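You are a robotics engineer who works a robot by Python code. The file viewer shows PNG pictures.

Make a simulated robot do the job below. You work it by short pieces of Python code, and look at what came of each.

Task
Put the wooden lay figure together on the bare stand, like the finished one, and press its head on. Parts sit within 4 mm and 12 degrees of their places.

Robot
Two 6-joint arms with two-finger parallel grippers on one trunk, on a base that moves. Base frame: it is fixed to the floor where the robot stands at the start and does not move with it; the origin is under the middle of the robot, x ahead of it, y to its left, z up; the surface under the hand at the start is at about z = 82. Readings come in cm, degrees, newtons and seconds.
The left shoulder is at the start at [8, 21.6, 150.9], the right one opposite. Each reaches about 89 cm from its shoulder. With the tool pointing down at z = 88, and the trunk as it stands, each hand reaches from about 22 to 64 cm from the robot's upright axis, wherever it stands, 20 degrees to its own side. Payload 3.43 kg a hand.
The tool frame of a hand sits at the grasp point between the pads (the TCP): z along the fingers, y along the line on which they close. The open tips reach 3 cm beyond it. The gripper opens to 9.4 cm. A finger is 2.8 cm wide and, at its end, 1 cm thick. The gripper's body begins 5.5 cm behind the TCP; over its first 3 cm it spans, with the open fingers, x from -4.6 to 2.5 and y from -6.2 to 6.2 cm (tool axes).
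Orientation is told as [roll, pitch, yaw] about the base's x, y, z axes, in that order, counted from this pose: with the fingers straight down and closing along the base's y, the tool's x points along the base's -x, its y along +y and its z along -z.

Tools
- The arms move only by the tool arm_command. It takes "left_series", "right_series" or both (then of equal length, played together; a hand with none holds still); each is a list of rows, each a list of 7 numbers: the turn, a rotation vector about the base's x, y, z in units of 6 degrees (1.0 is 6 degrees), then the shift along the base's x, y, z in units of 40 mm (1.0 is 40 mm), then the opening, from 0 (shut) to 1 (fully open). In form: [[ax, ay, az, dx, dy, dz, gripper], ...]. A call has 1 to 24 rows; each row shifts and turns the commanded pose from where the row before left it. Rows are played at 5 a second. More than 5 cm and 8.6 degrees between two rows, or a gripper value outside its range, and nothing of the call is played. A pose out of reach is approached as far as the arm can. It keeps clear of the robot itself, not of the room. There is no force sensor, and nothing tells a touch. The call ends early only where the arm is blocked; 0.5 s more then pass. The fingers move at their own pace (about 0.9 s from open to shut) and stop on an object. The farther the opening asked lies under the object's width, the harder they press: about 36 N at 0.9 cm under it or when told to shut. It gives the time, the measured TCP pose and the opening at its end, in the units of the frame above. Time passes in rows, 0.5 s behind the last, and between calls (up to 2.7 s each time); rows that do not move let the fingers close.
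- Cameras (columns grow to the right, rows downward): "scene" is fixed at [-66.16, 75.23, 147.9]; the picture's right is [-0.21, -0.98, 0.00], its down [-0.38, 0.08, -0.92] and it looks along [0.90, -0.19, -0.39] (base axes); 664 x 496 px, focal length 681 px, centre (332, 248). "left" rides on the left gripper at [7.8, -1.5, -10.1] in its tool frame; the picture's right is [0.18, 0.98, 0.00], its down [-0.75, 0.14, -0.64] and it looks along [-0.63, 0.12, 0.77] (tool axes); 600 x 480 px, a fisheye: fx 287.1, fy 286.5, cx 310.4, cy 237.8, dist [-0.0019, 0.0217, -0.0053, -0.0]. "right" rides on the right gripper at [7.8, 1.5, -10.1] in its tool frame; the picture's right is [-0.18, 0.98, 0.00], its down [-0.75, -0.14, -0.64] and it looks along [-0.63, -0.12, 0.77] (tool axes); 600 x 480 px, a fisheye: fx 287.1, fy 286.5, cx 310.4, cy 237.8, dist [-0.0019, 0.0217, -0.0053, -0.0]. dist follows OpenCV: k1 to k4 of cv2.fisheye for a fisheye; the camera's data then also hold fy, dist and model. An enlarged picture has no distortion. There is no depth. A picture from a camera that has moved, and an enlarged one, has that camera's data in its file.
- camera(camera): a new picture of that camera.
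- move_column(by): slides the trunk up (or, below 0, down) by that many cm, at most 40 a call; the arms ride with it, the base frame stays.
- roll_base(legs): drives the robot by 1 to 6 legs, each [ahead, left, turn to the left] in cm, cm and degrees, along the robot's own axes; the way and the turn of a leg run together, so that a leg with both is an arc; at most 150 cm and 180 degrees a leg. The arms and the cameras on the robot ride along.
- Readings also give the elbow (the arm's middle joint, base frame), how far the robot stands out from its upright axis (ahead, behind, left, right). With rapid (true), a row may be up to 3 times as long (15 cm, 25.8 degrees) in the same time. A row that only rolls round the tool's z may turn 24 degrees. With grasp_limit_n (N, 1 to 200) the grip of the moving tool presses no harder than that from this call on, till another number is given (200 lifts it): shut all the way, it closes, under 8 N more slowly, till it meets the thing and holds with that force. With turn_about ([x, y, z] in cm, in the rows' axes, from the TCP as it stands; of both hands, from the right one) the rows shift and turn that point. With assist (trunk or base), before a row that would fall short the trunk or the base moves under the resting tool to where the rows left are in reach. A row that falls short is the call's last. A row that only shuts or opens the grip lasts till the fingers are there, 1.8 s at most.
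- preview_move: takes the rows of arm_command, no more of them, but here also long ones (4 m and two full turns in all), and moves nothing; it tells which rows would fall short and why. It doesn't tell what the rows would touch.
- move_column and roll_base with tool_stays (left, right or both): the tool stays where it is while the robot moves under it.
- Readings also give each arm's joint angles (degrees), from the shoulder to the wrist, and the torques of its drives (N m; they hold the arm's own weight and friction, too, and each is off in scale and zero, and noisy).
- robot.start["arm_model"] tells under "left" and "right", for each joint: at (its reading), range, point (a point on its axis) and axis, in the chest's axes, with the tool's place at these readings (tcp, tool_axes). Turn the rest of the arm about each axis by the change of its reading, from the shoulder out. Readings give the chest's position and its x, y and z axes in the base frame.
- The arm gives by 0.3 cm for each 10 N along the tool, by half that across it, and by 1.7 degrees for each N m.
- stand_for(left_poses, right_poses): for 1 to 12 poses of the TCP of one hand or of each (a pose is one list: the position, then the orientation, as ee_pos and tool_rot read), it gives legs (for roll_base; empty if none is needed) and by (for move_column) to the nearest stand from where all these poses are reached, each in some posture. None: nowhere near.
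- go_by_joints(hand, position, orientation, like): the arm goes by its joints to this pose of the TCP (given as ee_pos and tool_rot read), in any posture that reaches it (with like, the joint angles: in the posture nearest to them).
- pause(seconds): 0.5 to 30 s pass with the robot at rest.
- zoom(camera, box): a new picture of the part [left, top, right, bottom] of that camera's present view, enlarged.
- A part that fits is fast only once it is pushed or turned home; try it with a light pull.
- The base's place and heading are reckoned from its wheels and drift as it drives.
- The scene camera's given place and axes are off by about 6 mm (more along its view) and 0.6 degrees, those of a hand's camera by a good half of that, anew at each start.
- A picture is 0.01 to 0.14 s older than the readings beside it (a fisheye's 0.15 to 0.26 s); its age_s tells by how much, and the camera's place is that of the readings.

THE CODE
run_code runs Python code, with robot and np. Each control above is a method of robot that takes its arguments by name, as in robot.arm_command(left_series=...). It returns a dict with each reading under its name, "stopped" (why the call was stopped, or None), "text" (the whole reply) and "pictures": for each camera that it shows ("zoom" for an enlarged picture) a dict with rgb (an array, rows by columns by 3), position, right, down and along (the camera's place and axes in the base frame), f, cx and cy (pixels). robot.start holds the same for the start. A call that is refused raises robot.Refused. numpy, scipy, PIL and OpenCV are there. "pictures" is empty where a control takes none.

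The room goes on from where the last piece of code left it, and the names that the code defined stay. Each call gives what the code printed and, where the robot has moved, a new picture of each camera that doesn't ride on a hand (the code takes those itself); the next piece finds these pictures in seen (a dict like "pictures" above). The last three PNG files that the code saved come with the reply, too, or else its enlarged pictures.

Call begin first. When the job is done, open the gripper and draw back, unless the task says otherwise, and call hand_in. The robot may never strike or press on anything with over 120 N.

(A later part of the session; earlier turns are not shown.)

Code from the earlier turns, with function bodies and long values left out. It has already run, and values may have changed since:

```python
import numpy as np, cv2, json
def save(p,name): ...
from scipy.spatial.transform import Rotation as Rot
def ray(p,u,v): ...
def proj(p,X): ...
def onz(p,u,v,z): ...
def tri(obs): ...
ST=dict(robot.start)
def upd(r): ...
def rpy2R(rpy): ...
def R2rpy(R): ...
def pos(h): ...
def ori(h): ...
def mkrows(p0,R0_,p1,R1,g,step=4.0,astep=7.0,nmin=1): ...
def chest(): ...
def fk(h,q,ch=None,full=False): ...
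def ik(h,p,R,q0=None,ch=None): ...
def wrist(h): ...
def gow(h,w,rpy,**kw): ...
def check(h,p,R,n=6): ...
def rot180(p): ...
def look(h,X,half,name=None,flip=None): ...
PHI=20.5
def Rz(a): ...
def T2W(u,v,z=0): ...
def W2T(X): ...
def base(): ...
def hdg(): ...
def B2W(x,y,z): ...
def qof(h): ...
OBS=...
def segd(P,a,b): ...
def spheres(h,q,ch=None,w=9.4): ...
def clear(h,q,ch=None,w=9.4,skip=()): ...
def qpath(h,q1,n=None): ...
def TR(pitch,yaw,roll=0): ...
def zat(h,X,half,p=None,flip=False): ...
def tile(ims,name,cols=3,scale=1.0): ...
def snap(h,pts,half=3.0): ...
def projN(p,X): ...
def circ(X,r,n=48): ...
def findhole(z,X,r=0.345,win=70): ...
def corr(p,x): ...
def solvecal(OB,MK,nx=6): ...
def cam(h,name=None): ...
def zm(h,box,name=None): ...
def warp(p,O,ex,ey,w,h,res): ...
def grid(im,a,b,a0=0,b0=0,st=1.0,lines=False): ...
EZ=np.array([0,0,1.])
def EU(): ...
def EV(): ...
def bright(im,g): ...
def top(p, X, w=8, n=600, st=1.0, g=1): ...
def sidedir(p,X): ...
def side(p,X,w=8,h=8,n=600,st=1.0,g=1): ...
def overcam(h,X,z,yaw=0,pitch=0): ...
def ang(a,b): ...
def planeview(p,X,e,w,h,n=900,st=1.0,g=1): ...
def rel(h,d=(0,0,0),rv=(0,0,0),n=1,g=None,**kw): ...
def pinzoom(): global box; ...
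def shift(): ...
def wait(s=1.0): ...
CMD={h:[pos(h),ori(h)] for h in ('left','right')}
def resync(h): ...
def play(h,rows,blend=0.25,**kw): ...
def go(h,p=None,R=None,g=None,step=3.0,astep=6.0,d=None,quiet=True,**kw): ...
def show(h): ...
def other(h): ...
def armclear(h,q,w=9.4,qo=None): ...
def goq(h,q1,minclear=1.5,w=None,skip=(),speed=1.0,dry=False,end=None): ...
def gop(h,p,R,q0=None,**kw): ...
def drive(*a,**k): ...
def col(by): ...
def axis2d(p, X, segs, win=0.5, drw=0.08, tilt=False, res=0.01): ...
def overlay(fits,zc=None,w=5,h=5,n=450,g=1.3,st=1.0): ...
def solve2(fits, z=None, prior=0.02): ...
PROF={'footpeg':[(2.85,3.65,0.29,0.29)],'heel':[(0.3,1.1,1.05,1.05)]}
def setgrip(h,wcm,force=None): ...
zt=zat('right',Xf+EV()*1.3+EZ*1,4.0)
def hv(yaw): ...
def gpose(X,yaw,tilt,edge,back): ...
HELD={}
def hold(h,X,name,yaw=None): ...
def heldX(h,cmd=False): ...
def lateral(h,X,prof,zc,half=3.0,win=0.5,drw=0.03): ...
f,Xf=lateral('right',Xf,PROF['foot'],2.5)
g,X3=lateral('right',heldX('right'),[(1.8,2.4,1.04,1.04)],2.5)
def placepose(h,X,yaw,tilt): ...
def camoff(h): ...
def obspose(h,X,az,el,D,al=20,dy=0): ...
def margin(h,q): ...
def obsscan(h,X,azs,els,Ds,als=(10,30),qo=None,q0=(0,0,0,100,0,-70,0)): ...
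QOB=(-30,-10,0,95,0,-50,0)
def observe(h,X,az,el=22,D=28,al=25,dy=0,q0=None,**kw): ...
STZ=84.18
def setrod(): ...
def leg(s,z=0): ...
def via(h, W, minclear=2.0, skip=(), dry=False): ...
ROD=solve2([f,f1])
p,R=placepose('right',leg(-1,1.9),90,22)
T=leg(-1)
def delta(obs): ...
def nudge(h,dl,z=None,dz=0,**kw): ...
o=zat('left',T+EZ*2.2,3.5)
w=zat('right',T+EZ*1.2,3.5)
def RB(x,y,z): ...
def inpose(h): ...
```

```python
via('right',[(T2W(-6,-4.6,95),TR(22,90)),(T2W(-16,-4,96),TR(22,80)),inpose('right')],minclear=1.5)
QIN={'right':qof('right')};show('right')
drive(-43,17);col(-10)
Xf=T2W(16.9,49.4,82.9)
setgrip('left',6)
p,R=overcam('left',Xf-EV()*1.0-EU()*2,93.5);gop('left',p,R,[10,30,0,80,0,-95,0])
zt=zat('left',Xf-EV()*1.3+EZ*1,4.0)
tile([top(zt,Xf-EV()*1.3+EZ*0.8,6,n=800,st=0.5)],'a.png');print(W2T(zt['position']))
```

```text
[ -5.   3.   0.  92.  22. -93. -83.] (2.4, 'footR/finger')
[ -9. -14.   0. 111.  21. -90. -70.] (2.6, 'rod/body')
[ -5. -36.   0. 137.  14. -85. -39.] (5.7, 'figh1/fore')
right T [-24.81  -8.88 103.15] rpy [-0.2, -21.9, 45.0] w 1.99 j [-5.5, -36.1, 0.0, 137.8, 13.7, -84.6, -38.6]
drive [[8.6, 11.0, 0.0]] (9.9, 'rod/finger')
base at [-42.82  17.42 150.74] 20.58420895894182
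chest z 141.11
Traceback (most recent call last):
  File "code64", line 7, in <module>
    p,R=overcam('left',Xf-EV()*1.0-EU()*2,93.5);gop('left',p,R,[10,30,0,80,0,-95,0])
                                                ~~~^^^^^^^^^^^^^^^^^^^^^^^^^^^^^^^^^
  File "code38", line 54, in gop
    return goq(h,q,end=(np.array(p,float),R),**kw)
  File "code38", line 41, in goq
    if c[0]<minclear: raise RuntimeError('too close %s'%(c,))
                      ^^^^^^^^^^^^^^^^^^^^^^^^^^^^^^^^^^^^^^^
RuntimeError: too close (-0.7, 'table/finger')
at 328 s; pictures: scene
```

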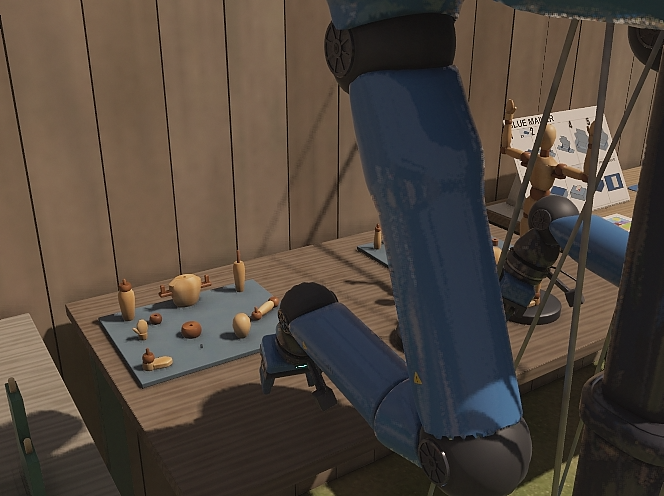

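```python
PT={'thigh1':(36.2,47.3,8.9,1.6),'chest':(36.3,35.1,6.3,3.4),'shin1':(36.2,23.2,9.5,1.3),'knee1':(32.0,43.0,1.7,1.1),'hand1':(27.3,47.1,3.9,1.6),'waist':(23.9,38.9,2.1,1.8),'head':(18.4,31.4,4.7,1.7),'foot1':(16.9,49.4,4,1.2),'ua1':(24.4,23.1,3,3.5),
'pelvis':(18.8,-32.9,3.5,3.5),'neck':(26.5,-41.8,1.5,0.9),'knee2':(32,-17,1.7,1.1),'hand2':(30.4,-37.6,3.9,1.6),'ua2':(35.2,-32.7,3,3.8),'thigh2':(39.9,-42.2,8.9,1.6),'fa2':(39.9,-31.9,6.5,1),'fa1':(40.3,-14.9,6.5,1),'shin2':(40.1,-23.4,9.5,1.3)}
for n,(u,v,hh,r) in PT.items(): OBS[n]=((u,v,82.9+hh-r-0.01 if hh<r*2 else 83),(u,v,82.9+hh-r+0.3),r+0.2)
OBS['chestbar']=((36.3,30,87),(36.3,40.2,87),1.6)
def lin(h,p,R,minclear=1.5,skip=(),step=3.5,astep=7,dry=False,**kw):
    p=np.array(p,float);p0,R0_=CMD[h];rv=Rot.from_matrix(R@R0_.T).as_rotvec();q=qof(h);w=ST[h+'_gripper_width']
    n=max(3,int(np.linalg.norm(p-p0)/2),int(np.degrees(np.linalg.norm(rv))/6));c=(99,'')
    for s in np.linspace(0,1,n+1)[1:]:
        q,e=ik(h,p0+(p-p0)*s,Rot.from_rotvec(rv*s).as_matrix()@R0_,q)
        if e>0.05: raise RuntimeError('unreachable at %.2f %s %.2f'%(s,q,e))
        c=min(c,clear(h,q,w=w,skip=skip),armclear(h,q,w))
    if dry: return c,q
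    if c[0]<minclear: raise RuntimeError('too close %s'%(c,))
    return go(h,p,R,step=step,astep=astep,**kw)
lin('left',T2W(4,42,98),TR(20,0))
p,R=overcam('left',Xf-EV()*1.0-EU()*2,94);lin('left',p,R)
zt=zat('left',Xf-EV()*1.3+EZ*1,4.0)
tile([top(zt,Xf-EV()*1.3+EZ*0.8,6,n=800,st=0.5)],'a.png');print(W2T(zt['position']))
```

```text
[ 14.74  48.3  104.73]
at 332 s; pictures: scene, a.png
```

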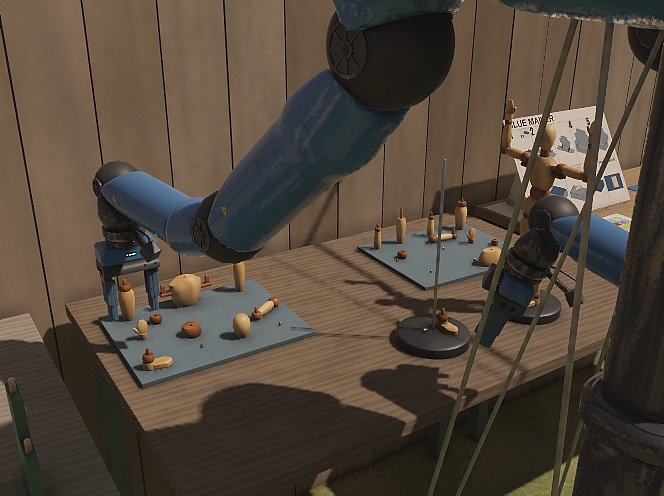

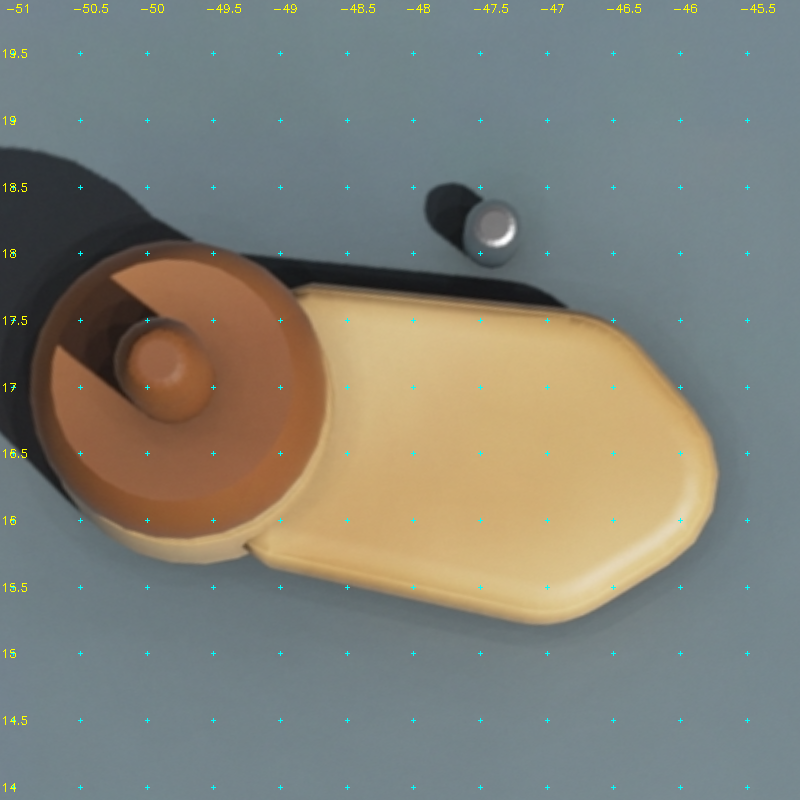

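```python
Xf=T2W(16.83,49.68,82.9);MAT=82.9
PROF['foot']=[(1.7,2.3,1.04,1.04),(2.9,3.6,0.29,0.29)]
def centre(h,X,prof,zc,bias=0.0,half=3.0,win=0.5,drw=0.03,tol=0.06):
    f,X=lateral(h,X,prof,zc,half,win,drw);R=ori(h)
    y=(R.T@(X+EZ*zc-pos(h)))[1]-bias
    return f,X,y
p,R=gpose(Xf,-8.4,22,3.25,0.4)
lin('left',p+EZ*4,R);setgrip('left',2.8)
go('left',p,step=1.5)
f,Xf,y=centre('left',Xf,PROF['foot'],2.5);print(f['dc'],y,W2T(Xf))
tile([overlay([f],MAT+2.5,6,6,500)],'a.png')
```

```text
-0.029999999999999583 -0.07830857601777234 [16.83 49.71 82.9 ]
at 337 s; pictures: scene, a.png
```

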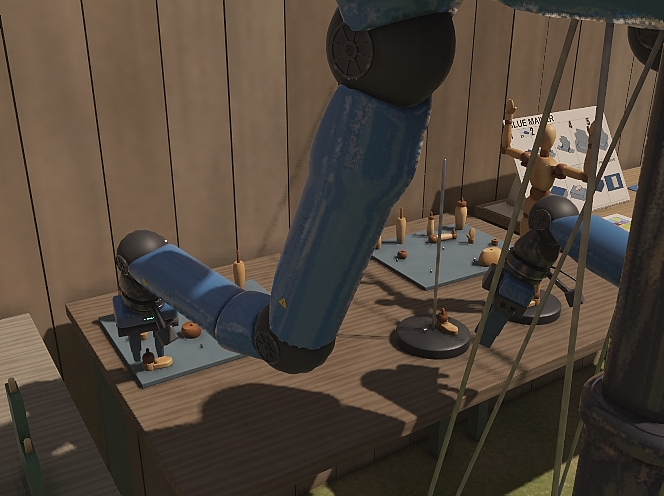

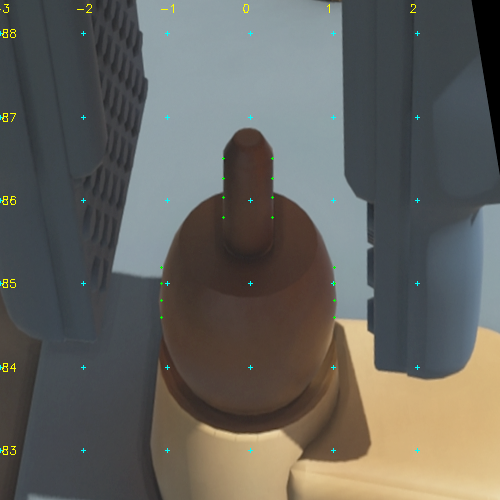

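```python
def take(h,X,name,yaw=None,force=14,y=0.0,lift=3.0):
    w=setgrip(h,0,force=force);print('width',w)
    hold(h,X,name,yaw);o=HELD[h]['off'].copy();HELD[h]['off'][1]=y
    OBS.pop(name,None)
    go(h,d=[0,0,1.5],step=0.4,blend=0);go(h,d=[0,0,lift-1.5],step=1.5);print('width',ST[h+'_gripper_width'],'off',o)
take('left',Xf,'foot1',-98.4)
a=zat('left',heldX('left')+EZ*1.5,3.5,flip=True)
go('left',d=[0,0,5])
lin('left',T2W(-6,36,97),TR(22,-50))
col(10);drive(-52,6)
QOR=(-10,-15,0,105,15,-50,-25)
observe('right',ROD+EZ,25,22,28,25,q0=QOR)
lin('left',T2W(-4,12,96),TR(22,-90))
def findrod(z0=1.2,z1=4,win=1.2,hs=('left','right')):
    global ROD
    zs=[zat(h,ROD+EZ*(z0+z1)/2,4.0) for h in hs]
    fs=[axis2d(s,ROD,[(z0,z1,0.3,0.3)],win=win,drw=0.03) for s in zs];ROD=solve2(fs);setrod();print('rod',W2T(ROD),[round(f['dc'],2) for f in fs],[round(f['s'],2) for f in fs])
    return [overlay([f],None,6,6,400,g=1.5) for f in fs]
tile([cv2.resize(a['rgb'],(400,400))]+findrod(3.5,6),'a.png')
```

```text
width 0.48
width 0.48 off [1.02 0.12 5.93]
chest z 150.79
drive [[-8.9, -11.2, 0.0]] (9.9, 'rod/finger')
base at [-51.83   5.75 150.88] 20.53726763438602
rod [-0.6  -0.9  84.18] [0.42, 1.2] [0.06, 0.09]
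at 357 s; pictures: scene, a.png
```

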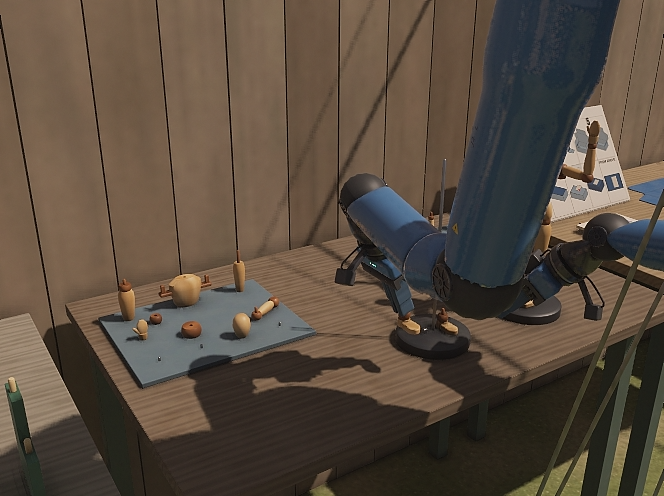

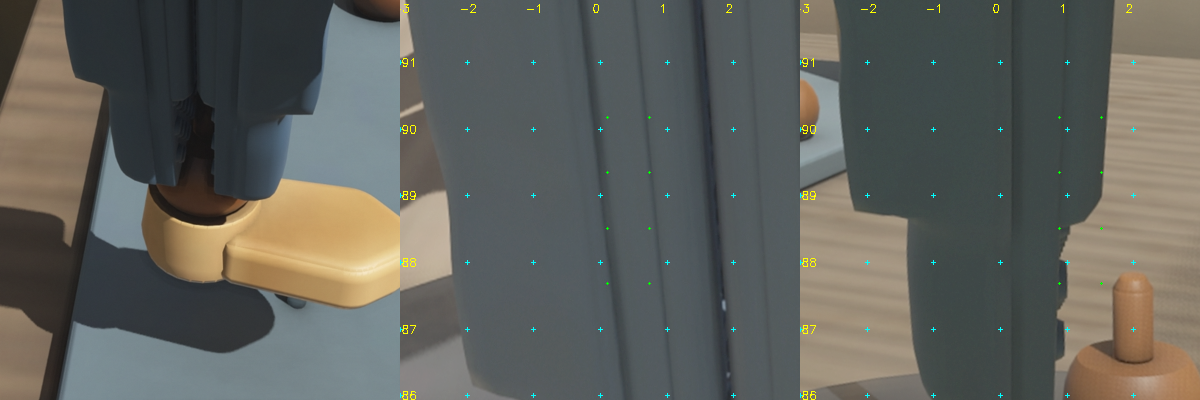

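```python
ROD=T2W(-0.46,0.49,STZ);setrod()
setgrip('right',9.4)
lin('left',T2W(-8,8,95),TR(22,-90))
tile(findrod(1.5,4.5),'a.png')
```

```text
rod [-0.26  0.6  84.18] [-0.23, -0.01] [0.25, 0.23]
at 360 s; pictures: scene, a.png
```

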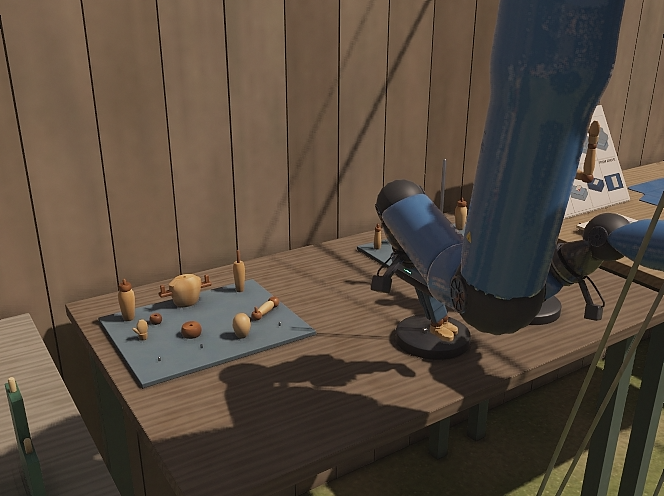

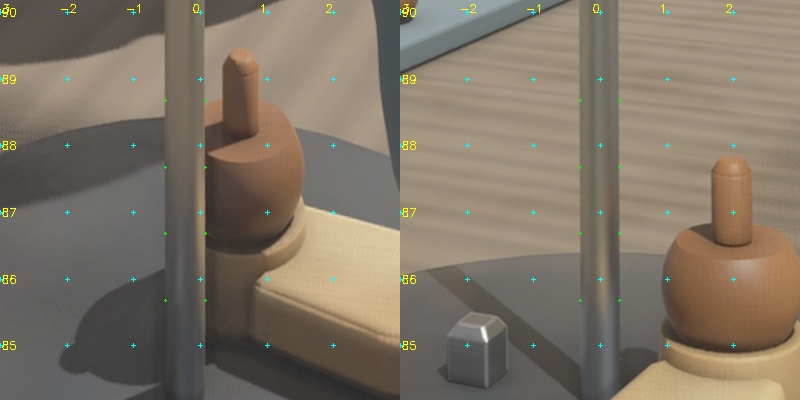

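```python
def pair(h,T,zc,wo=6,ww=5,n=600,zw=None,g=1.6):
    zw=zc if zw is None else zw
    o=zat(other(h),T+EZ*zc,wo*0.6);w=zat(h,T+EZ*zw,ww*0.6)
    tile([side(o,T+EZ*zc,wo,wo,n,g=g,st=0.5),side(w,T+EZ*zw,ww,ww,n,g=g,st=0.5)],'a.png')
    print('held',W2T(heldX(h)),'T',W2T(T),'read-cmd',Rz(-PHI)@(pos(h)-CMD[h][0]));return o,w
T=leg(1)
lin('left',*placepose('left',leg(1,3.5)+EV()*0.8,-90,22),minclear=1.2)
go('left',*placepose('left',leg(1,1.6),-90,22),step=1)
o,w=pair('left',T,2.3,6,5,zw=1.2)
```

```text
held [-0.3   2.8  85.94] T [-0.26  2.71 84.18] read-cmd [-0.04  0.07  0.12]
at 363 s; pictures: scene, a.png
```

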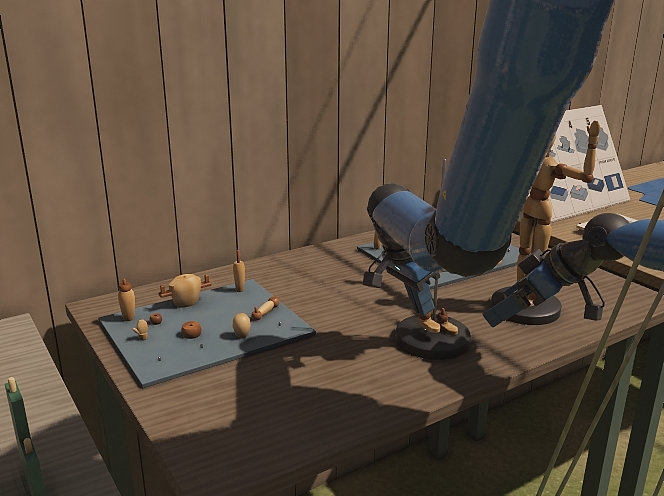

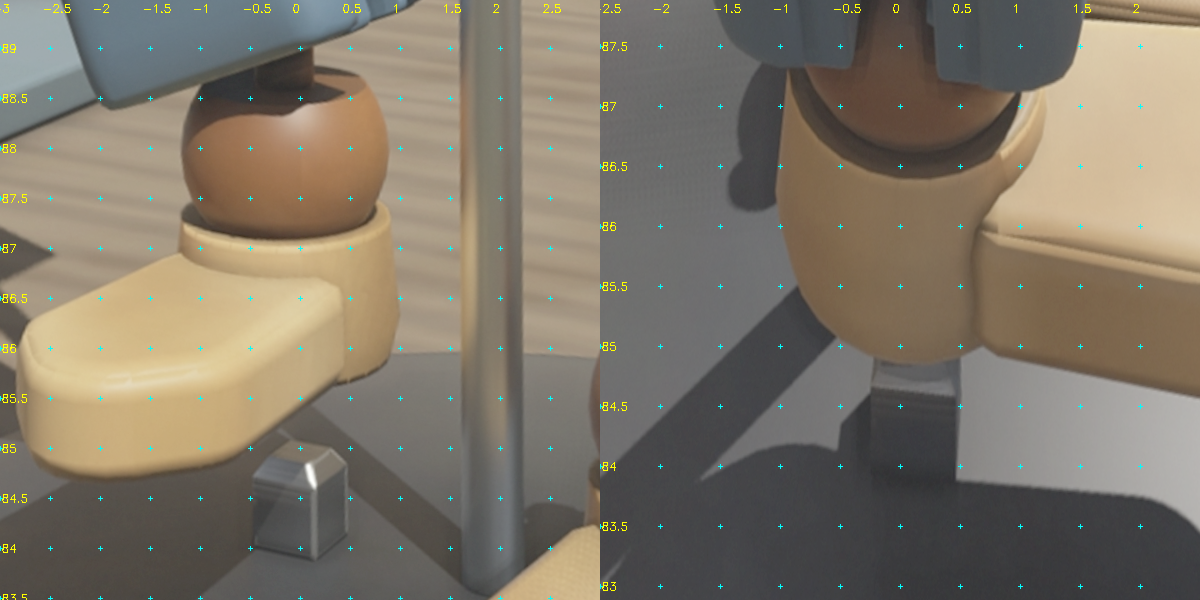

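```python
dl=delta([(o,T,-0.145),(w,T,-0.04)]);print(Rz(-PHI)@dl)
nudge('left',dl,z=pos('left')[2]-0.65)
go('left',d=-EZ*0.6,step=0.15,blend=0)
o,w=pair('left',T,2.0,6,5,zw=1.0,n=500)
```

```text
[0.02 0.18 0.  ]
held [-0.37  2.5  84.74] T [-0.26  2.71 84.18] read-cmd [-0.05 -0.12  0.05]
at 367 s; pictures: scene, a.png
```

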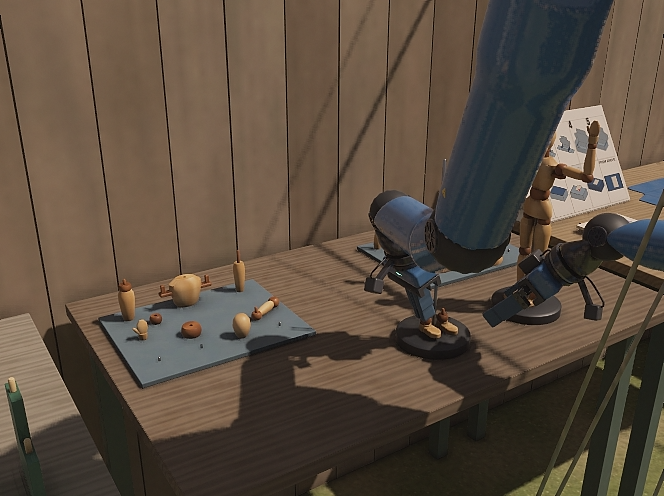

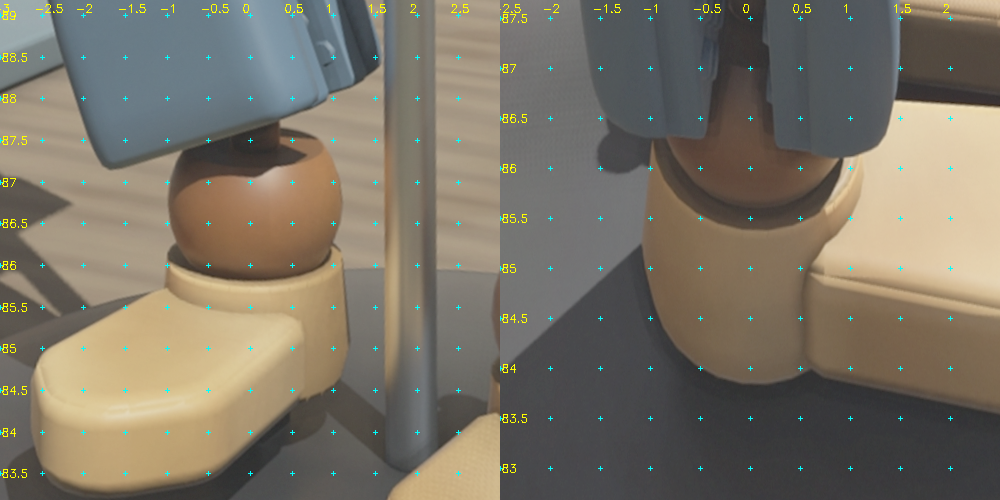

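```python
go('left',d=-EZ*0.5,step=0.15,blend=0)
setgrip('left',2.0)
go('left',d=EZ*2.5+EV()*1.5,step=1)
o=zat('right',ROD+EZ*2,5.5);a=side(o,ROD+EZ*2,9,9,500,g=1.4)
OBS['footL']=(tuple(W2T(leg(1,1))),tuple(W2T(leg(1,3))),1.1)
lin('left',T2W(-6,22,99),TR(25,-50));setgrip('left',6.5)
lin('right',*inpose('right'))
drive(-40,14);col(-14)
PROF['shin']=[(1.0,4.4,0.94,1.23),(7.0,9.0,0.29,0.29)]
def survey(h,X,prof,zc,views,dist=7,half=6,win=0.9,drw=0.06,minclear=1.5):
    fs=[]
    for yw,pt in views:
        R=TR(pt,yw);lin(h,np.array(X)+EZ*zc-R[:,2]*dist,R,minclear=minclear)
        fs.append(axis2d(zat(h,np.array(X)+EZ*zc*0.6,half),X,prof,win=win,drw=drw))
    X=solve2(fs);print(W2T(X),[(round(f['dc'],2),round(f['dr'],2),round(f['s'],2)) for f in fs]);return X,fs
Xs=T2W(36.3,23.5,MAT)
lin('left',T2W(15,30,103),TR(25,0))
Xs,fs=survey('left',Xs,PROF['shin'],8,[(25,25),(-35,25)],dist=9)
tile([a]+[overlay([f],MAT+5,8,12,500) for f in fs],'a.png')
```

```text
drive [[11.8, 8.1, 0.0]] (7.9, 'rod/finger')
base at [-39.72  14.09 150.69] 20.370297114720334
chest z 136.9
Traceback (most recent call last):
  File "code71", line 18, in <module>
    lin('left',T2W(15,30,103),TR(25,0))
    ~~~^^^^^^^^^^^^^^^^^^^^^^^^^^^^^^^^
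  File "code65", line 14, in lin
    if c[0]<minclear: raise RuntimeError('too close %s'%(c,))
                      ^^^^^^^^^^^^^^^^^^^^^^^^^^^^^^^^^^^^^^^
RuntimeError: too close (1.1, 'table/finger')
at 384 s; pictures: scene, 747_zoom.png
```

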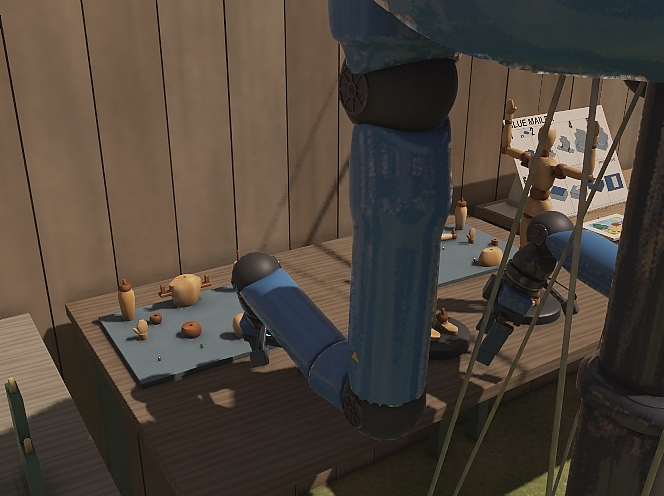

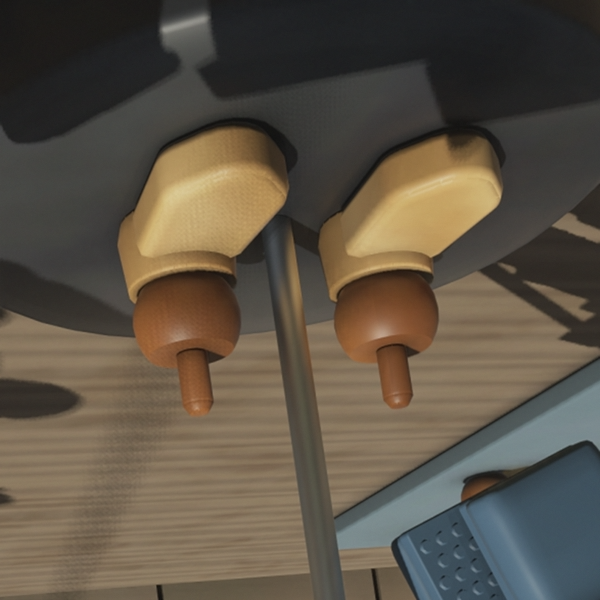

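```python
show('left');show('right');print(ST['left_joint torques'],ST['text'][-300:])
p,R=pos('left'),ori('left')
print([ (p+R@np.array([x,y,3]))[2] for x in (-1.4,1.4) for y in (-4,4)])
cam('left','a.png')
go('left',d=[0,0,10]);show('left')
_col2=col
def col(by):
    c,C=chest();worst=min(clear(h,qof(h),(c+EZ*by*s,C),w=ST[h+'_gripper_width']) for h in ('left','right') for s in (0.33,0.66,1))
    if worst[0]<1.5: raise RuntimeError('column move too close %s'%(worst,))
    _col2(by)
```

```text
left T [ 5.53 29.64 85.2 ] rpy [0.1, -25.2, -50.0] w 6.44 j [1.7, -5.5, 0.0, 108.3, 19.5, -86.8, -50.1]
right T [-12.97  -1.16  89.09] rpy [0.0, -22.3, 44.6] w 9.41 j [-4.8, -35.9, 0.0, 137.6, 14.1, -84.5, -39.1]
[0.32, 5.74, -0.01, 5.61, 0.05, 0.16, -0.01] .29, 0.45, 0.1]
right_elbow: [-2.81, 7.58, 105.48]
trunk travel left (down, up): [-70.0, 14.0]
robot x, y, heading: [-0.96, 32.51, 20.3]
stands out: [50.4, 39.2, 33.0, 34.7]
chest position: [-1.27, 32.32, 136.9]
chest axes: [[0.9375, 0.348, 0.0005], [-0.348, 0.9375, 0.0001], [-0.0004, -0.0003, 1.0]]
[np.float64(83.07529710389963), np.float64(83.08793086646683), np.float64(81.88311508751742), np.float64(81.89574885008463)]
left T [ 5.91 29.79 95.2 ] rpy [0.1, -25.2, -50.1] w 6.45 j [1.9, -1.0, 0.0, 122.1, 20.1, -104.2, -44.0]
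at 386 s; pictures: scene, a.png
```

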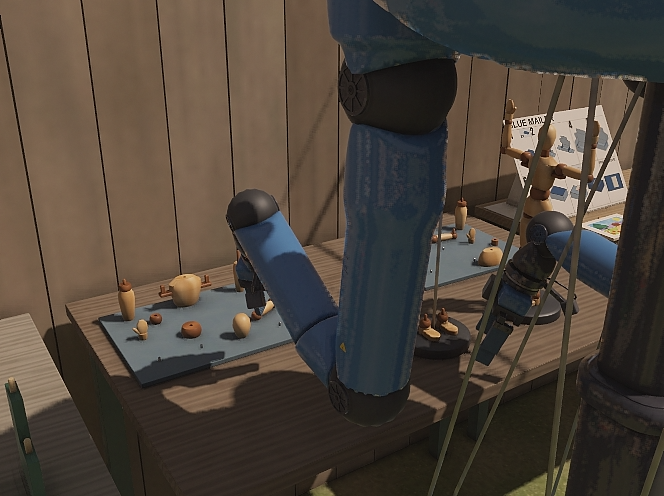

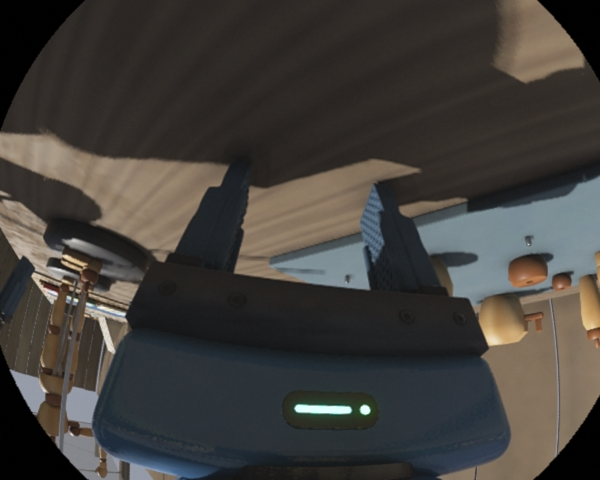

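```python
lin('left',T2W(15,30,103),TR(25,0))
Xs,fs=survey('left',Xs,PROF['shin'],8,[(25,25),(-35,25)],dist=9)
tile([overlay([f],MAT+5,8,12,600) for f in fs],'a.png')
```

```text
lag [ 0.36  0.02 -0.49] [-0.41  0.06 -0.17]
[36.35 23.36 82.9 ] [(0.15, 0.01, 0.27), (0.1, -0.01, 0.29)]
at 394 s; pictures: scene, a.png
```

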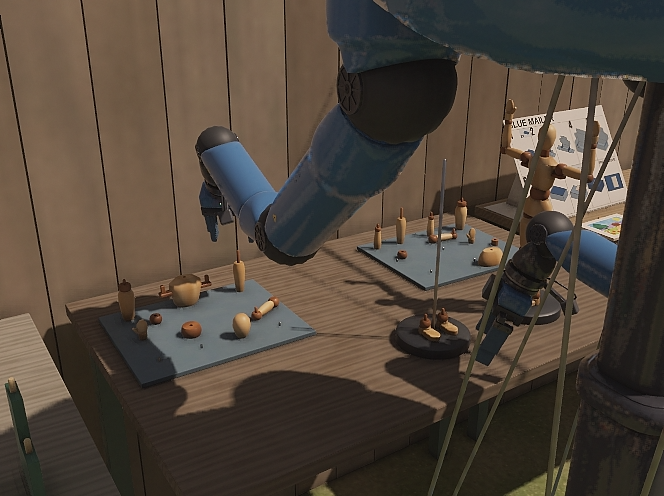

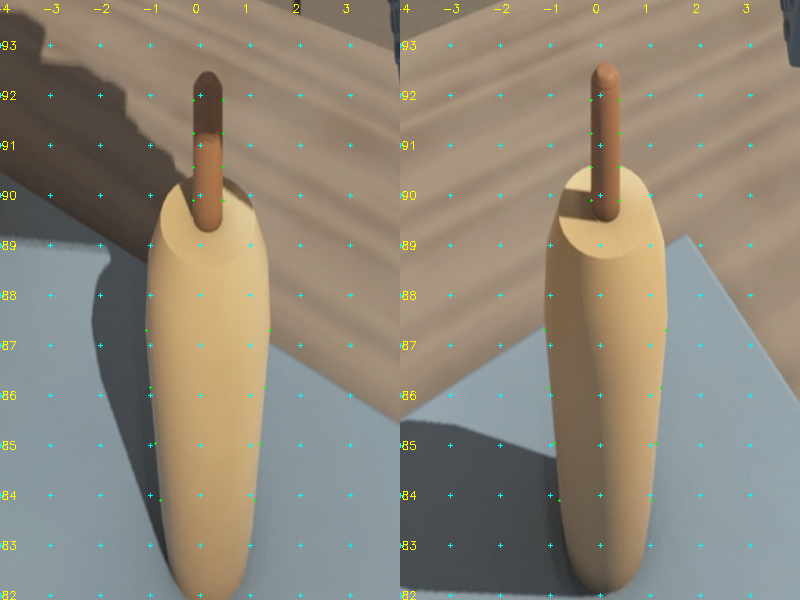

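```python
YB={'left':0.0,'right':0.08}
def approach(h,X,name,prof,zc,yaw,tilt,edge,back,opening,half=4.0,pre=4.0,minclear=1.2,skip=(),drw=0.03):
    p,R=gpose(X,yaw,tilt,edge,back);sk=(name,)+tuple(skip)
    setgrip(h,opening)
    lin(h,p-R[:,2]*pre+EZ*1.0,R,minclear=minclear,skip=skip)
    f,X,y=centre(h,X,prof,zc,YB[h],half,drw=drw)
    p,R=gpose(X-R[:,1]*YB[h],yaw,tilt,edge,back)
    lin(h,p,R,minclear=min(minclear,0.5),skip=sk+('table',),step=1.2)
    for k in range(4):
        f,X,y=centre(h,X,prof,zc,YB[h],half,win=0.35,drw=drw);print('y',round(y,3),'s',round(f['s'],2),'dr',round(f['dr'],2))
        if abs(y)<0.07 or k==3: break
        go(h,d=R[:,1]*y*0.8,blend=0)
    print('edge z',round((pos(h)-p)[2],2))
    return X,f
Xs,f=approach('left',Xs,'shin1',[(0.8,3.6,0.92,1.16)],2.5,-10,25,4.0,0.3,4.5)
a=overlay([f],MAT+4,9,9,500)
take('left',Xs,'shin1',force=14)
g=axis2d(zat('left',heldX('left')+EZ*2.5,4),heldX('left'),[(0.5,2.8,0.89,1.09)],tilt=True);print(g['dc'],np.degrees(g['t']))
tile([a,overlay([g],None,9,9,500)],'a.png')
```

```text
Traceback (most recent call last):
  File "code74", line 16, in <module>
    Xs,f=approach('left',Xs,'shin1',[(0.8,3.6,0.92,1.16)],2.5,-10,25,4.0,0.3,4.5)
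         ~~~~~~~~^^^^^^^^^^^^^^^^^^^^^^^^^^^^^^^^^^^^^^^^^^^^^^^^^^^^^^^^^^^^^^^^
  File "code74", line 6, in approach
    lin(h,p-R[:,2]*pre+EZ*1.0,R,minclear=minclear,skip=skip)
    ~~~^^^^^^^^^^^^^^^^^^^^^^^^^^^^^^^^^^^^^^^^^^^^^^^^^^^^^
  File "code65", line 14, in lin
    if c[0]<minclear: raise RuntimeError('too close %s'%(c,))
                      ^^^^^^^^^^^^^^^^^^^^^^^^^^^^^^^^^^^^^^^
RuntimeError: too close (1.0, 'shin1/finger')
at 396 s; pictures: scene
```

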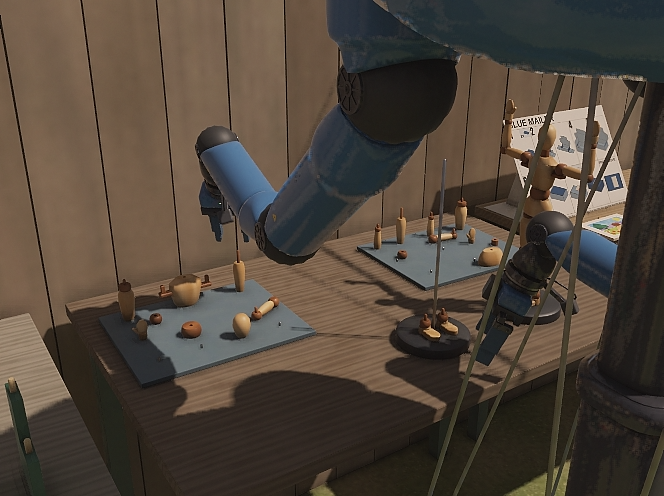

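```python
def approach(h,X,name,prof,zc,yaw,tilt,edge,back,opening,half=4.0,pre=4.0,minclear=1.2,skip=(),drw=0.03):
    p,R=gpose(X,yaw,tilt,edge,back);sk=(name,)+tuple(skip)
    setgrip(h,opening)
    c,q=lin(h,p-R[:,2]*pre+EZ*1.0,R,skip=skip,dry=True)
    if c[0]<0.3: raise RuntimeError('too close %s'%(c,))
    lin(h,p-R[:,2]*pre+EZ*1.0,R,minclear=minclear,skip=sk)
    f,X,y=centre(h,X,prof,zc,YB[h],half,drw=drw)
    p,R=gpose(X-R[:,1]*YB[h],yaw,tilt,edge,back)
    lin(h,p,R,minclear=min(minclear,0.5),skip=sk+('table',),step=1.2)
    for k in range(4):
        f,X,y=centre(h,X,prof,zc,YB[h],half,win=0.35,drw=drw);print('y',round(y,3),'s',round(f['s'],2),'dr',round(f['dr'],2))
        if abs(y)<0.07 or k==3: break
        go(h,d=R[:,1]*y*0.8,blend=0)
    print('z error',round((pos(h)-p)[2],2))
    return X,f
Xs,f=approach('left',Xs,'shin1',[(0.8,3.6,0.92,1.16)],2.5,-10,25,4.0,0.3,4.5)
a=overlay([f],MAT+4,9,9,500)
take('left',Xs,'shin1',force=14)
g=axis2d(zat('left',heldX('left')+EZ*2.5,4),heldX('left'),[(0.5,2.8,0.89,1.09)],tilt=True);print(g['dc'],np.degrees(g['t']))
tile([a,overlay([g],None,9,9,500)],'a.png')
```

```text
y -0.127 s 0.29 dr 0.02
y 0.065 s 0.29 dr 0.01
z error -0.13
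width 2.32
width 2.32 off [1.48 0.1  6.51]
0.0600000000000005 0.7500000000000001
at 407 s; pictures: scene, a.png
```

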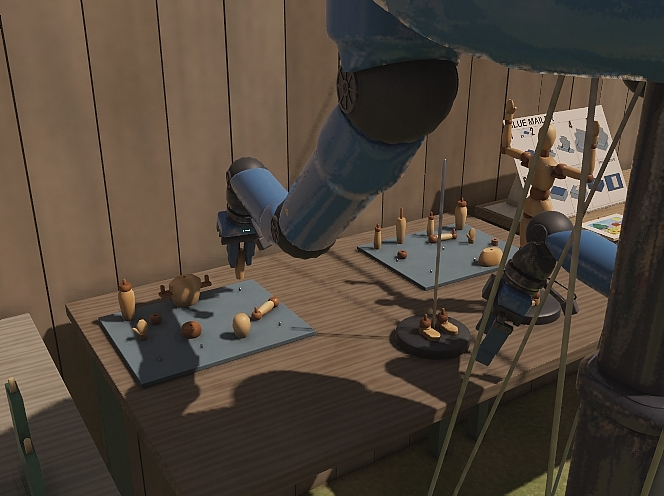

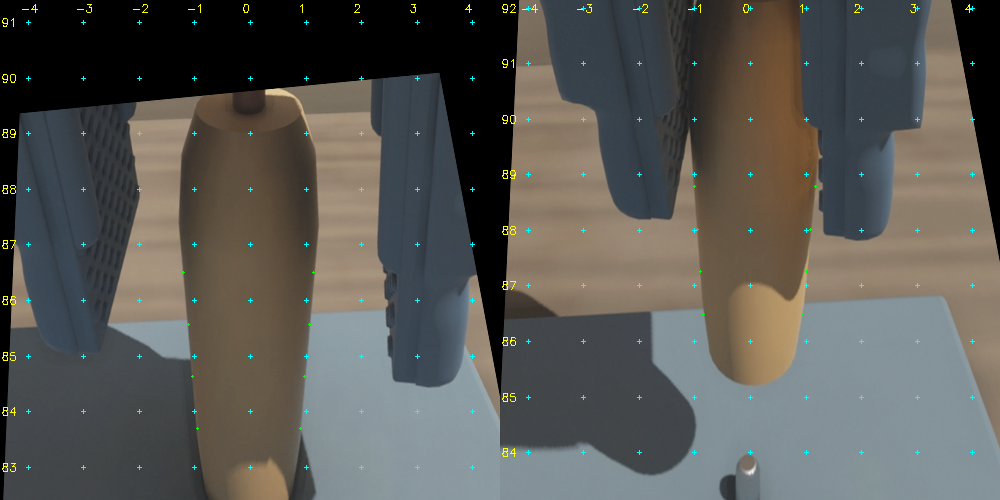

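```python
def measure(h,T,pprof,tprof,wo=6,win=0.45,tilt=True,n=500,zc=None,cams=None):
    X=heldX(h);ims=[];fp=[];ft=[];zc=(X[2]+T[2])/2+0.4 if zc is None else zc
    for c in (cams or (other(h),h)):
        z=zat(c,np.array([T[0],T[1],zc]),wo*0.6)
        a=axis2d(z,X,pprof,win=win,drw=0.04,tilt=tilt);b=axis2d(z,T,tprof,win=win,drw=0.03)
        fp.append(a);ft.append(b);ims.append(overlay([b,a],zc,wo,wo,n,g=1.5,st=0.5))
        print(c,'part %.2f (s %.2f dr %.2f tilt %.1f) peg %.2f (s %.2f)'%((X-T)@a['e']+a['c'](0),a['s'],a['dr'],np.degrees(a['t']),b['dc'],b['s']))
    Xp=solve2(fp,0);Xt=solve2(ft);dl=Xp-Xt;dl[2]=0
    print('delta uv',(Rz(-PHI)@dl)[:2],'read-cmd',Rz(-PHI)@(pos(h)-CMD[h][0]),'gap',round(X[2]-T[2],2));tile(ims,'a.png')
    return dl,Xt,fp
def tostand_left(zjoint,tilt=25,zcarry=99):
    lin('left',pos('left')*[1,1,0]+EZ*max(pos('left')[2],100),CMD['left'][1])
    lin('left',T2W(4,32,101),TR(tilt,-45))
    col(150.8-chest()[0][2]);drive(-52,6)
    observe('right',ROD*[1,1,0]+EZ*zjoint,25,18,28,25,q0=QOR)
    lin('left',ROD*[1,1,0]+Rz(PHI)@np.array([-8,8,zcarry]),TR(tilt,-90))
tostand_left(88,zcarry=100)
tile(findrod(4.5,7),'b.png')
```

```text
chest z 150.69
drive [[-12.1, -8.0, 0.0]] (7.9, 'rod/finger')
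base at [-51.7    5.75 150.61] 20.62243581432042
rod [-0.2   0.8  84.18] [-0.14, -0.16] [0.22, 0.22]
at 422 s; pictures: scene, b.png
```

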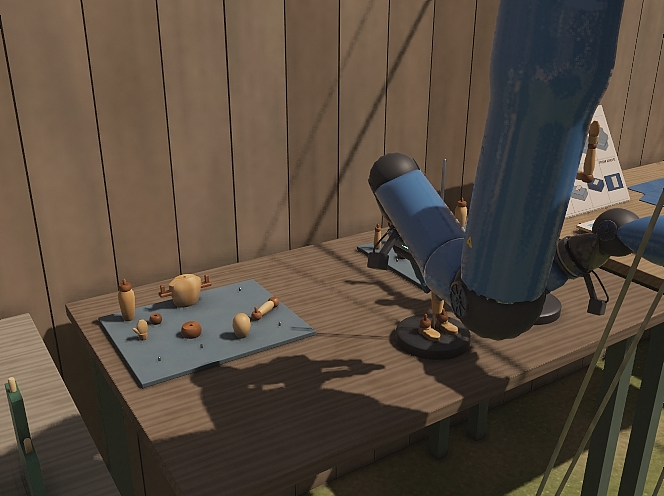

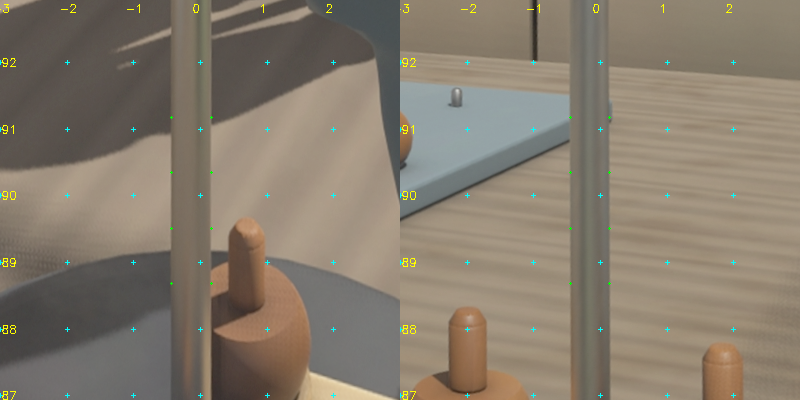

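```python
T=leg(1,2.75)
P_ANK=[(-1.0,-0.45,1.03,1.03),(0.15,0.75,0.29,0.29)]
P_SHIN=[(0.3,2.8,0.87,1.09)]
lin('left',*placepose('left',T+EZ*3.5+EV()*0.8,-90,25),minclear=1.0)
go('left',*placepose('left',T+EZ*1.9,-90,25),step=1)
dl,Xt,fp=measure('left',T,P_SHIN,P_ANK,wo=7)
```

```text
right part -0.24 (s 0.28 dr -0.01 tilt -1.0) peg -0.02 (s 0.32)
left part -0.03 (s 0.31 dr 0.02 tilt 0.0) peg 0.08 (s 0.31)
delta uv [0.08 0.3 ] read-cmd [-0.07  0.07 -0.02] gap 1.88
at 425 s; pictures: scene, a.png
```

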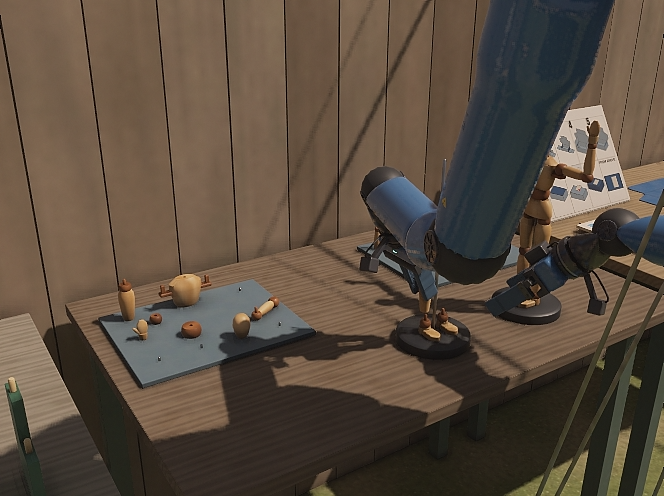

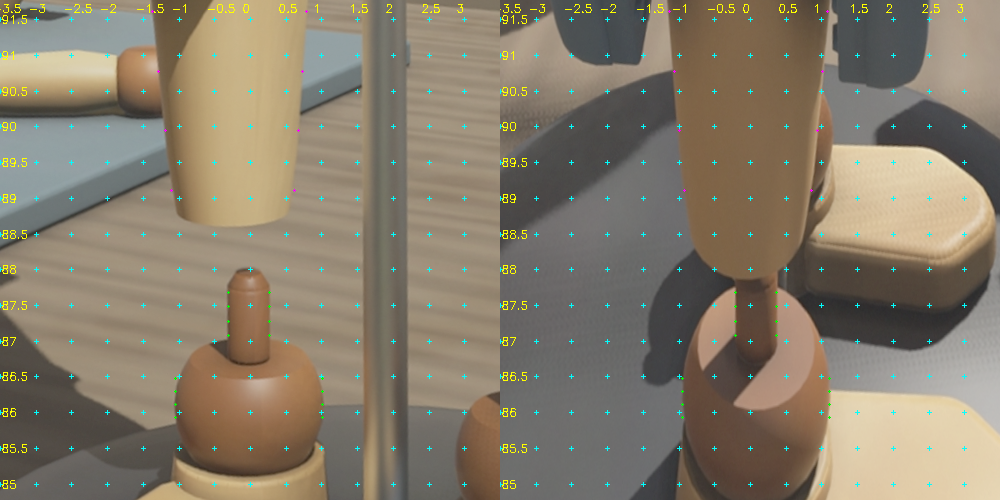

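```python
def servo(h,T,pprof,tprof,dl,dzs=(-0.3,-0.1),**kw):
    est=[pos(h)-dl]
    for dz in dzs:
        p=np.mean(est,0);p[2]=CMD[h][0][2]+dz;go(h,p,step=0.5,blend=0)
        dl,Xt,fp=measure(h,T,pprof,tprof,**kw);est.append(pos(h)-dl)
    E=np.array([W2T(e)[:2] for e in est]);print('ideal',E.tolist() and np.round(E,2).tolist())
    p=np.mean(est,0);p[2]=CMD[h][0][2];return p,Xt,fp
p,Xt,fp=servo('left',T,P_SHIN,P_ANK,dl,wo=7)
```

```text
right part -0.17 (s 0.26 dr -0.01 tilt -1.0) peg -0.02 (s 0.31)
left part 0.26 (s 0.28 dr 0.00 tilt -0.8) peg 0.09 (s 0.29)
delta uv [-0.18  0.07] read-cmd [ 0.03  0.17 -0.15] gap 1.45
right part -0.11 (s 0.25 dr -0.01 tilt -1.0) peg -0.02 (s 0.32)
left part 0.25 (s 0.27 dr -0.02 tilt -0.8) peg 0.16 (s 0.28)
delta uv [-0.09  0.05] read-cmd [-0.03  0.13 -0.12] gap 1.38
ideal [[-0.37, 4.12], [-0.16, 4.22], [-0.2, 4.25]]
at 428 s; pictures: scene, a.png
```

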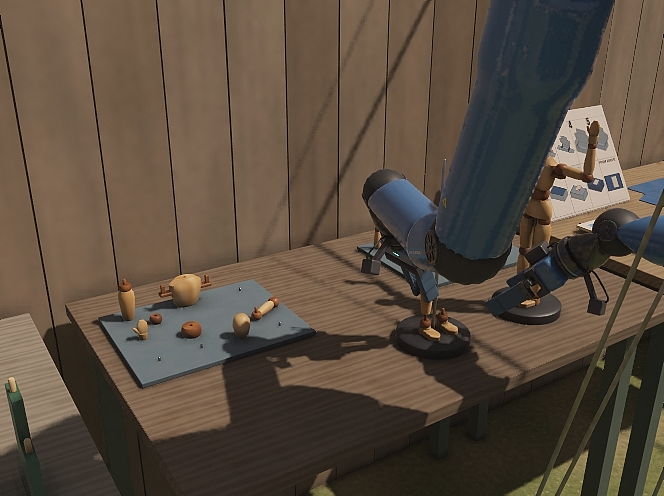

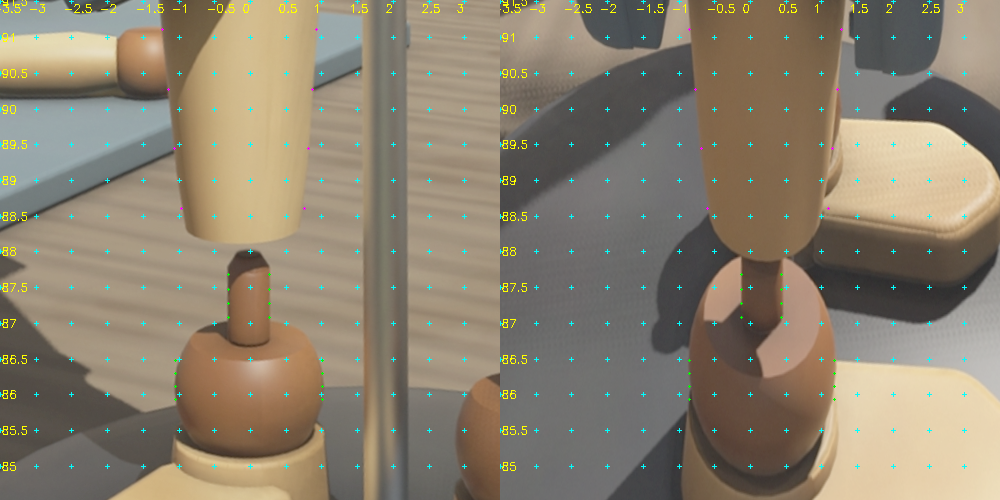

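```python
p=T2W(-0.22,4.2,CMD['left'][0][2]);go('left',p,blend=0)
go('left',d=-EZ*0.85,step=0.15,blend=0)
dl,Xt,fp=measure('left',T,P_SHIN,P_ANK[:1],wo=7)
```

```text
right part 0.03 (s 0.24 dr 0.00 tilt -1.0) peg -0.01 (s 0.30)
left part -0.10 (s 0.29 dr 0.00 tilt 0.0) peg -0.06 (s 0.30)
delta uv [ 0.04 -0.02] read-cmd [0.17 0.06 0.12] gap 0.77
at 430 s; pictures: scene, a.png
```

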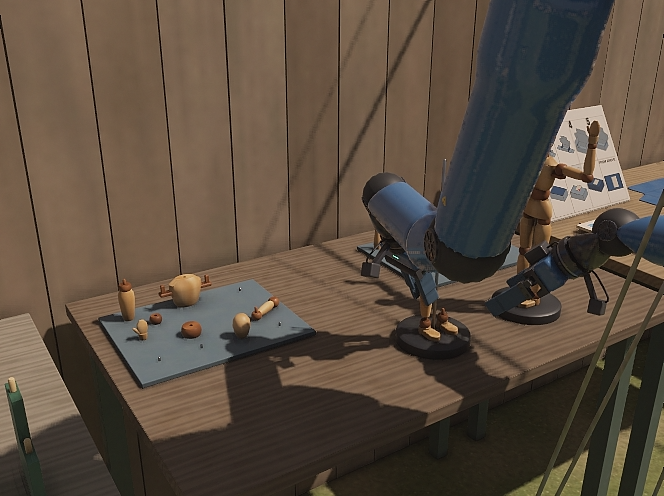

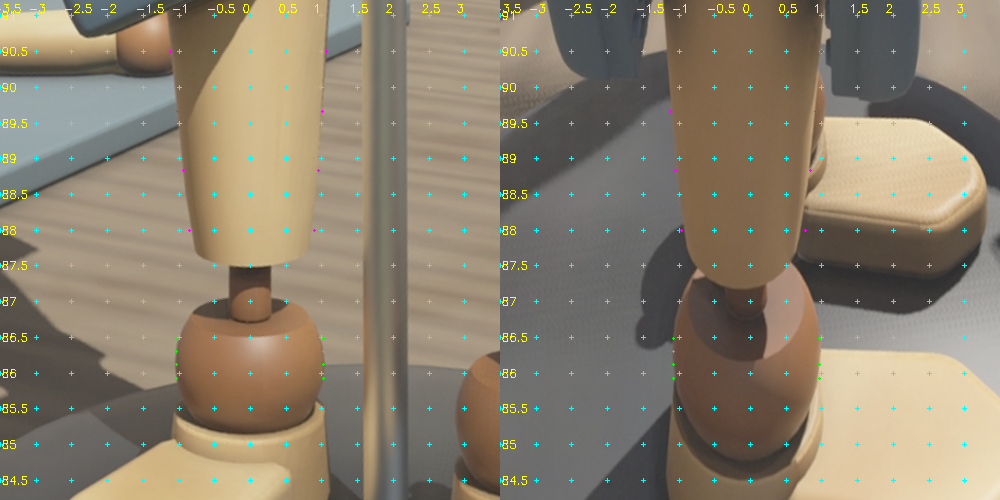

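```python
def release(h,wopen,back=3.0,up=1.5):
    w0=ST[h+'_gripper_width'];setgrip(h,w0+0.8);setgrip(h,wopen)
    R=CMD[h][1];f=R[:,2]*[1,1,0];f/=np.linalg.norm(f)
    go(h,d=-f*back+EZ*up,step=1.0)
go('left',d=-EZ*0.82,step=0.15,blend=0)
a=side(zat('right',T+EZ*1,4),T+EZ*1,6,6,500,g=1.5,st=0.5)
release('left',4.2,3.5,2)
z=zat('right',T+EZ*4,7.5);f=axis2d(z,T,PROF['shin'],tilt=True);print(f['c'](0),np.degrees(f['t']))
tile([a,overlay([f],T[2]+4,13,13,500)],'a.png')
OBS['legL']=(tuple(W2T(leg(1,1))),tuple(W2T(leg(1,11.3))),1.3)
```

```text
0.02034601415056397 -0.25
at 437 s; pictures: scene, a.png
```

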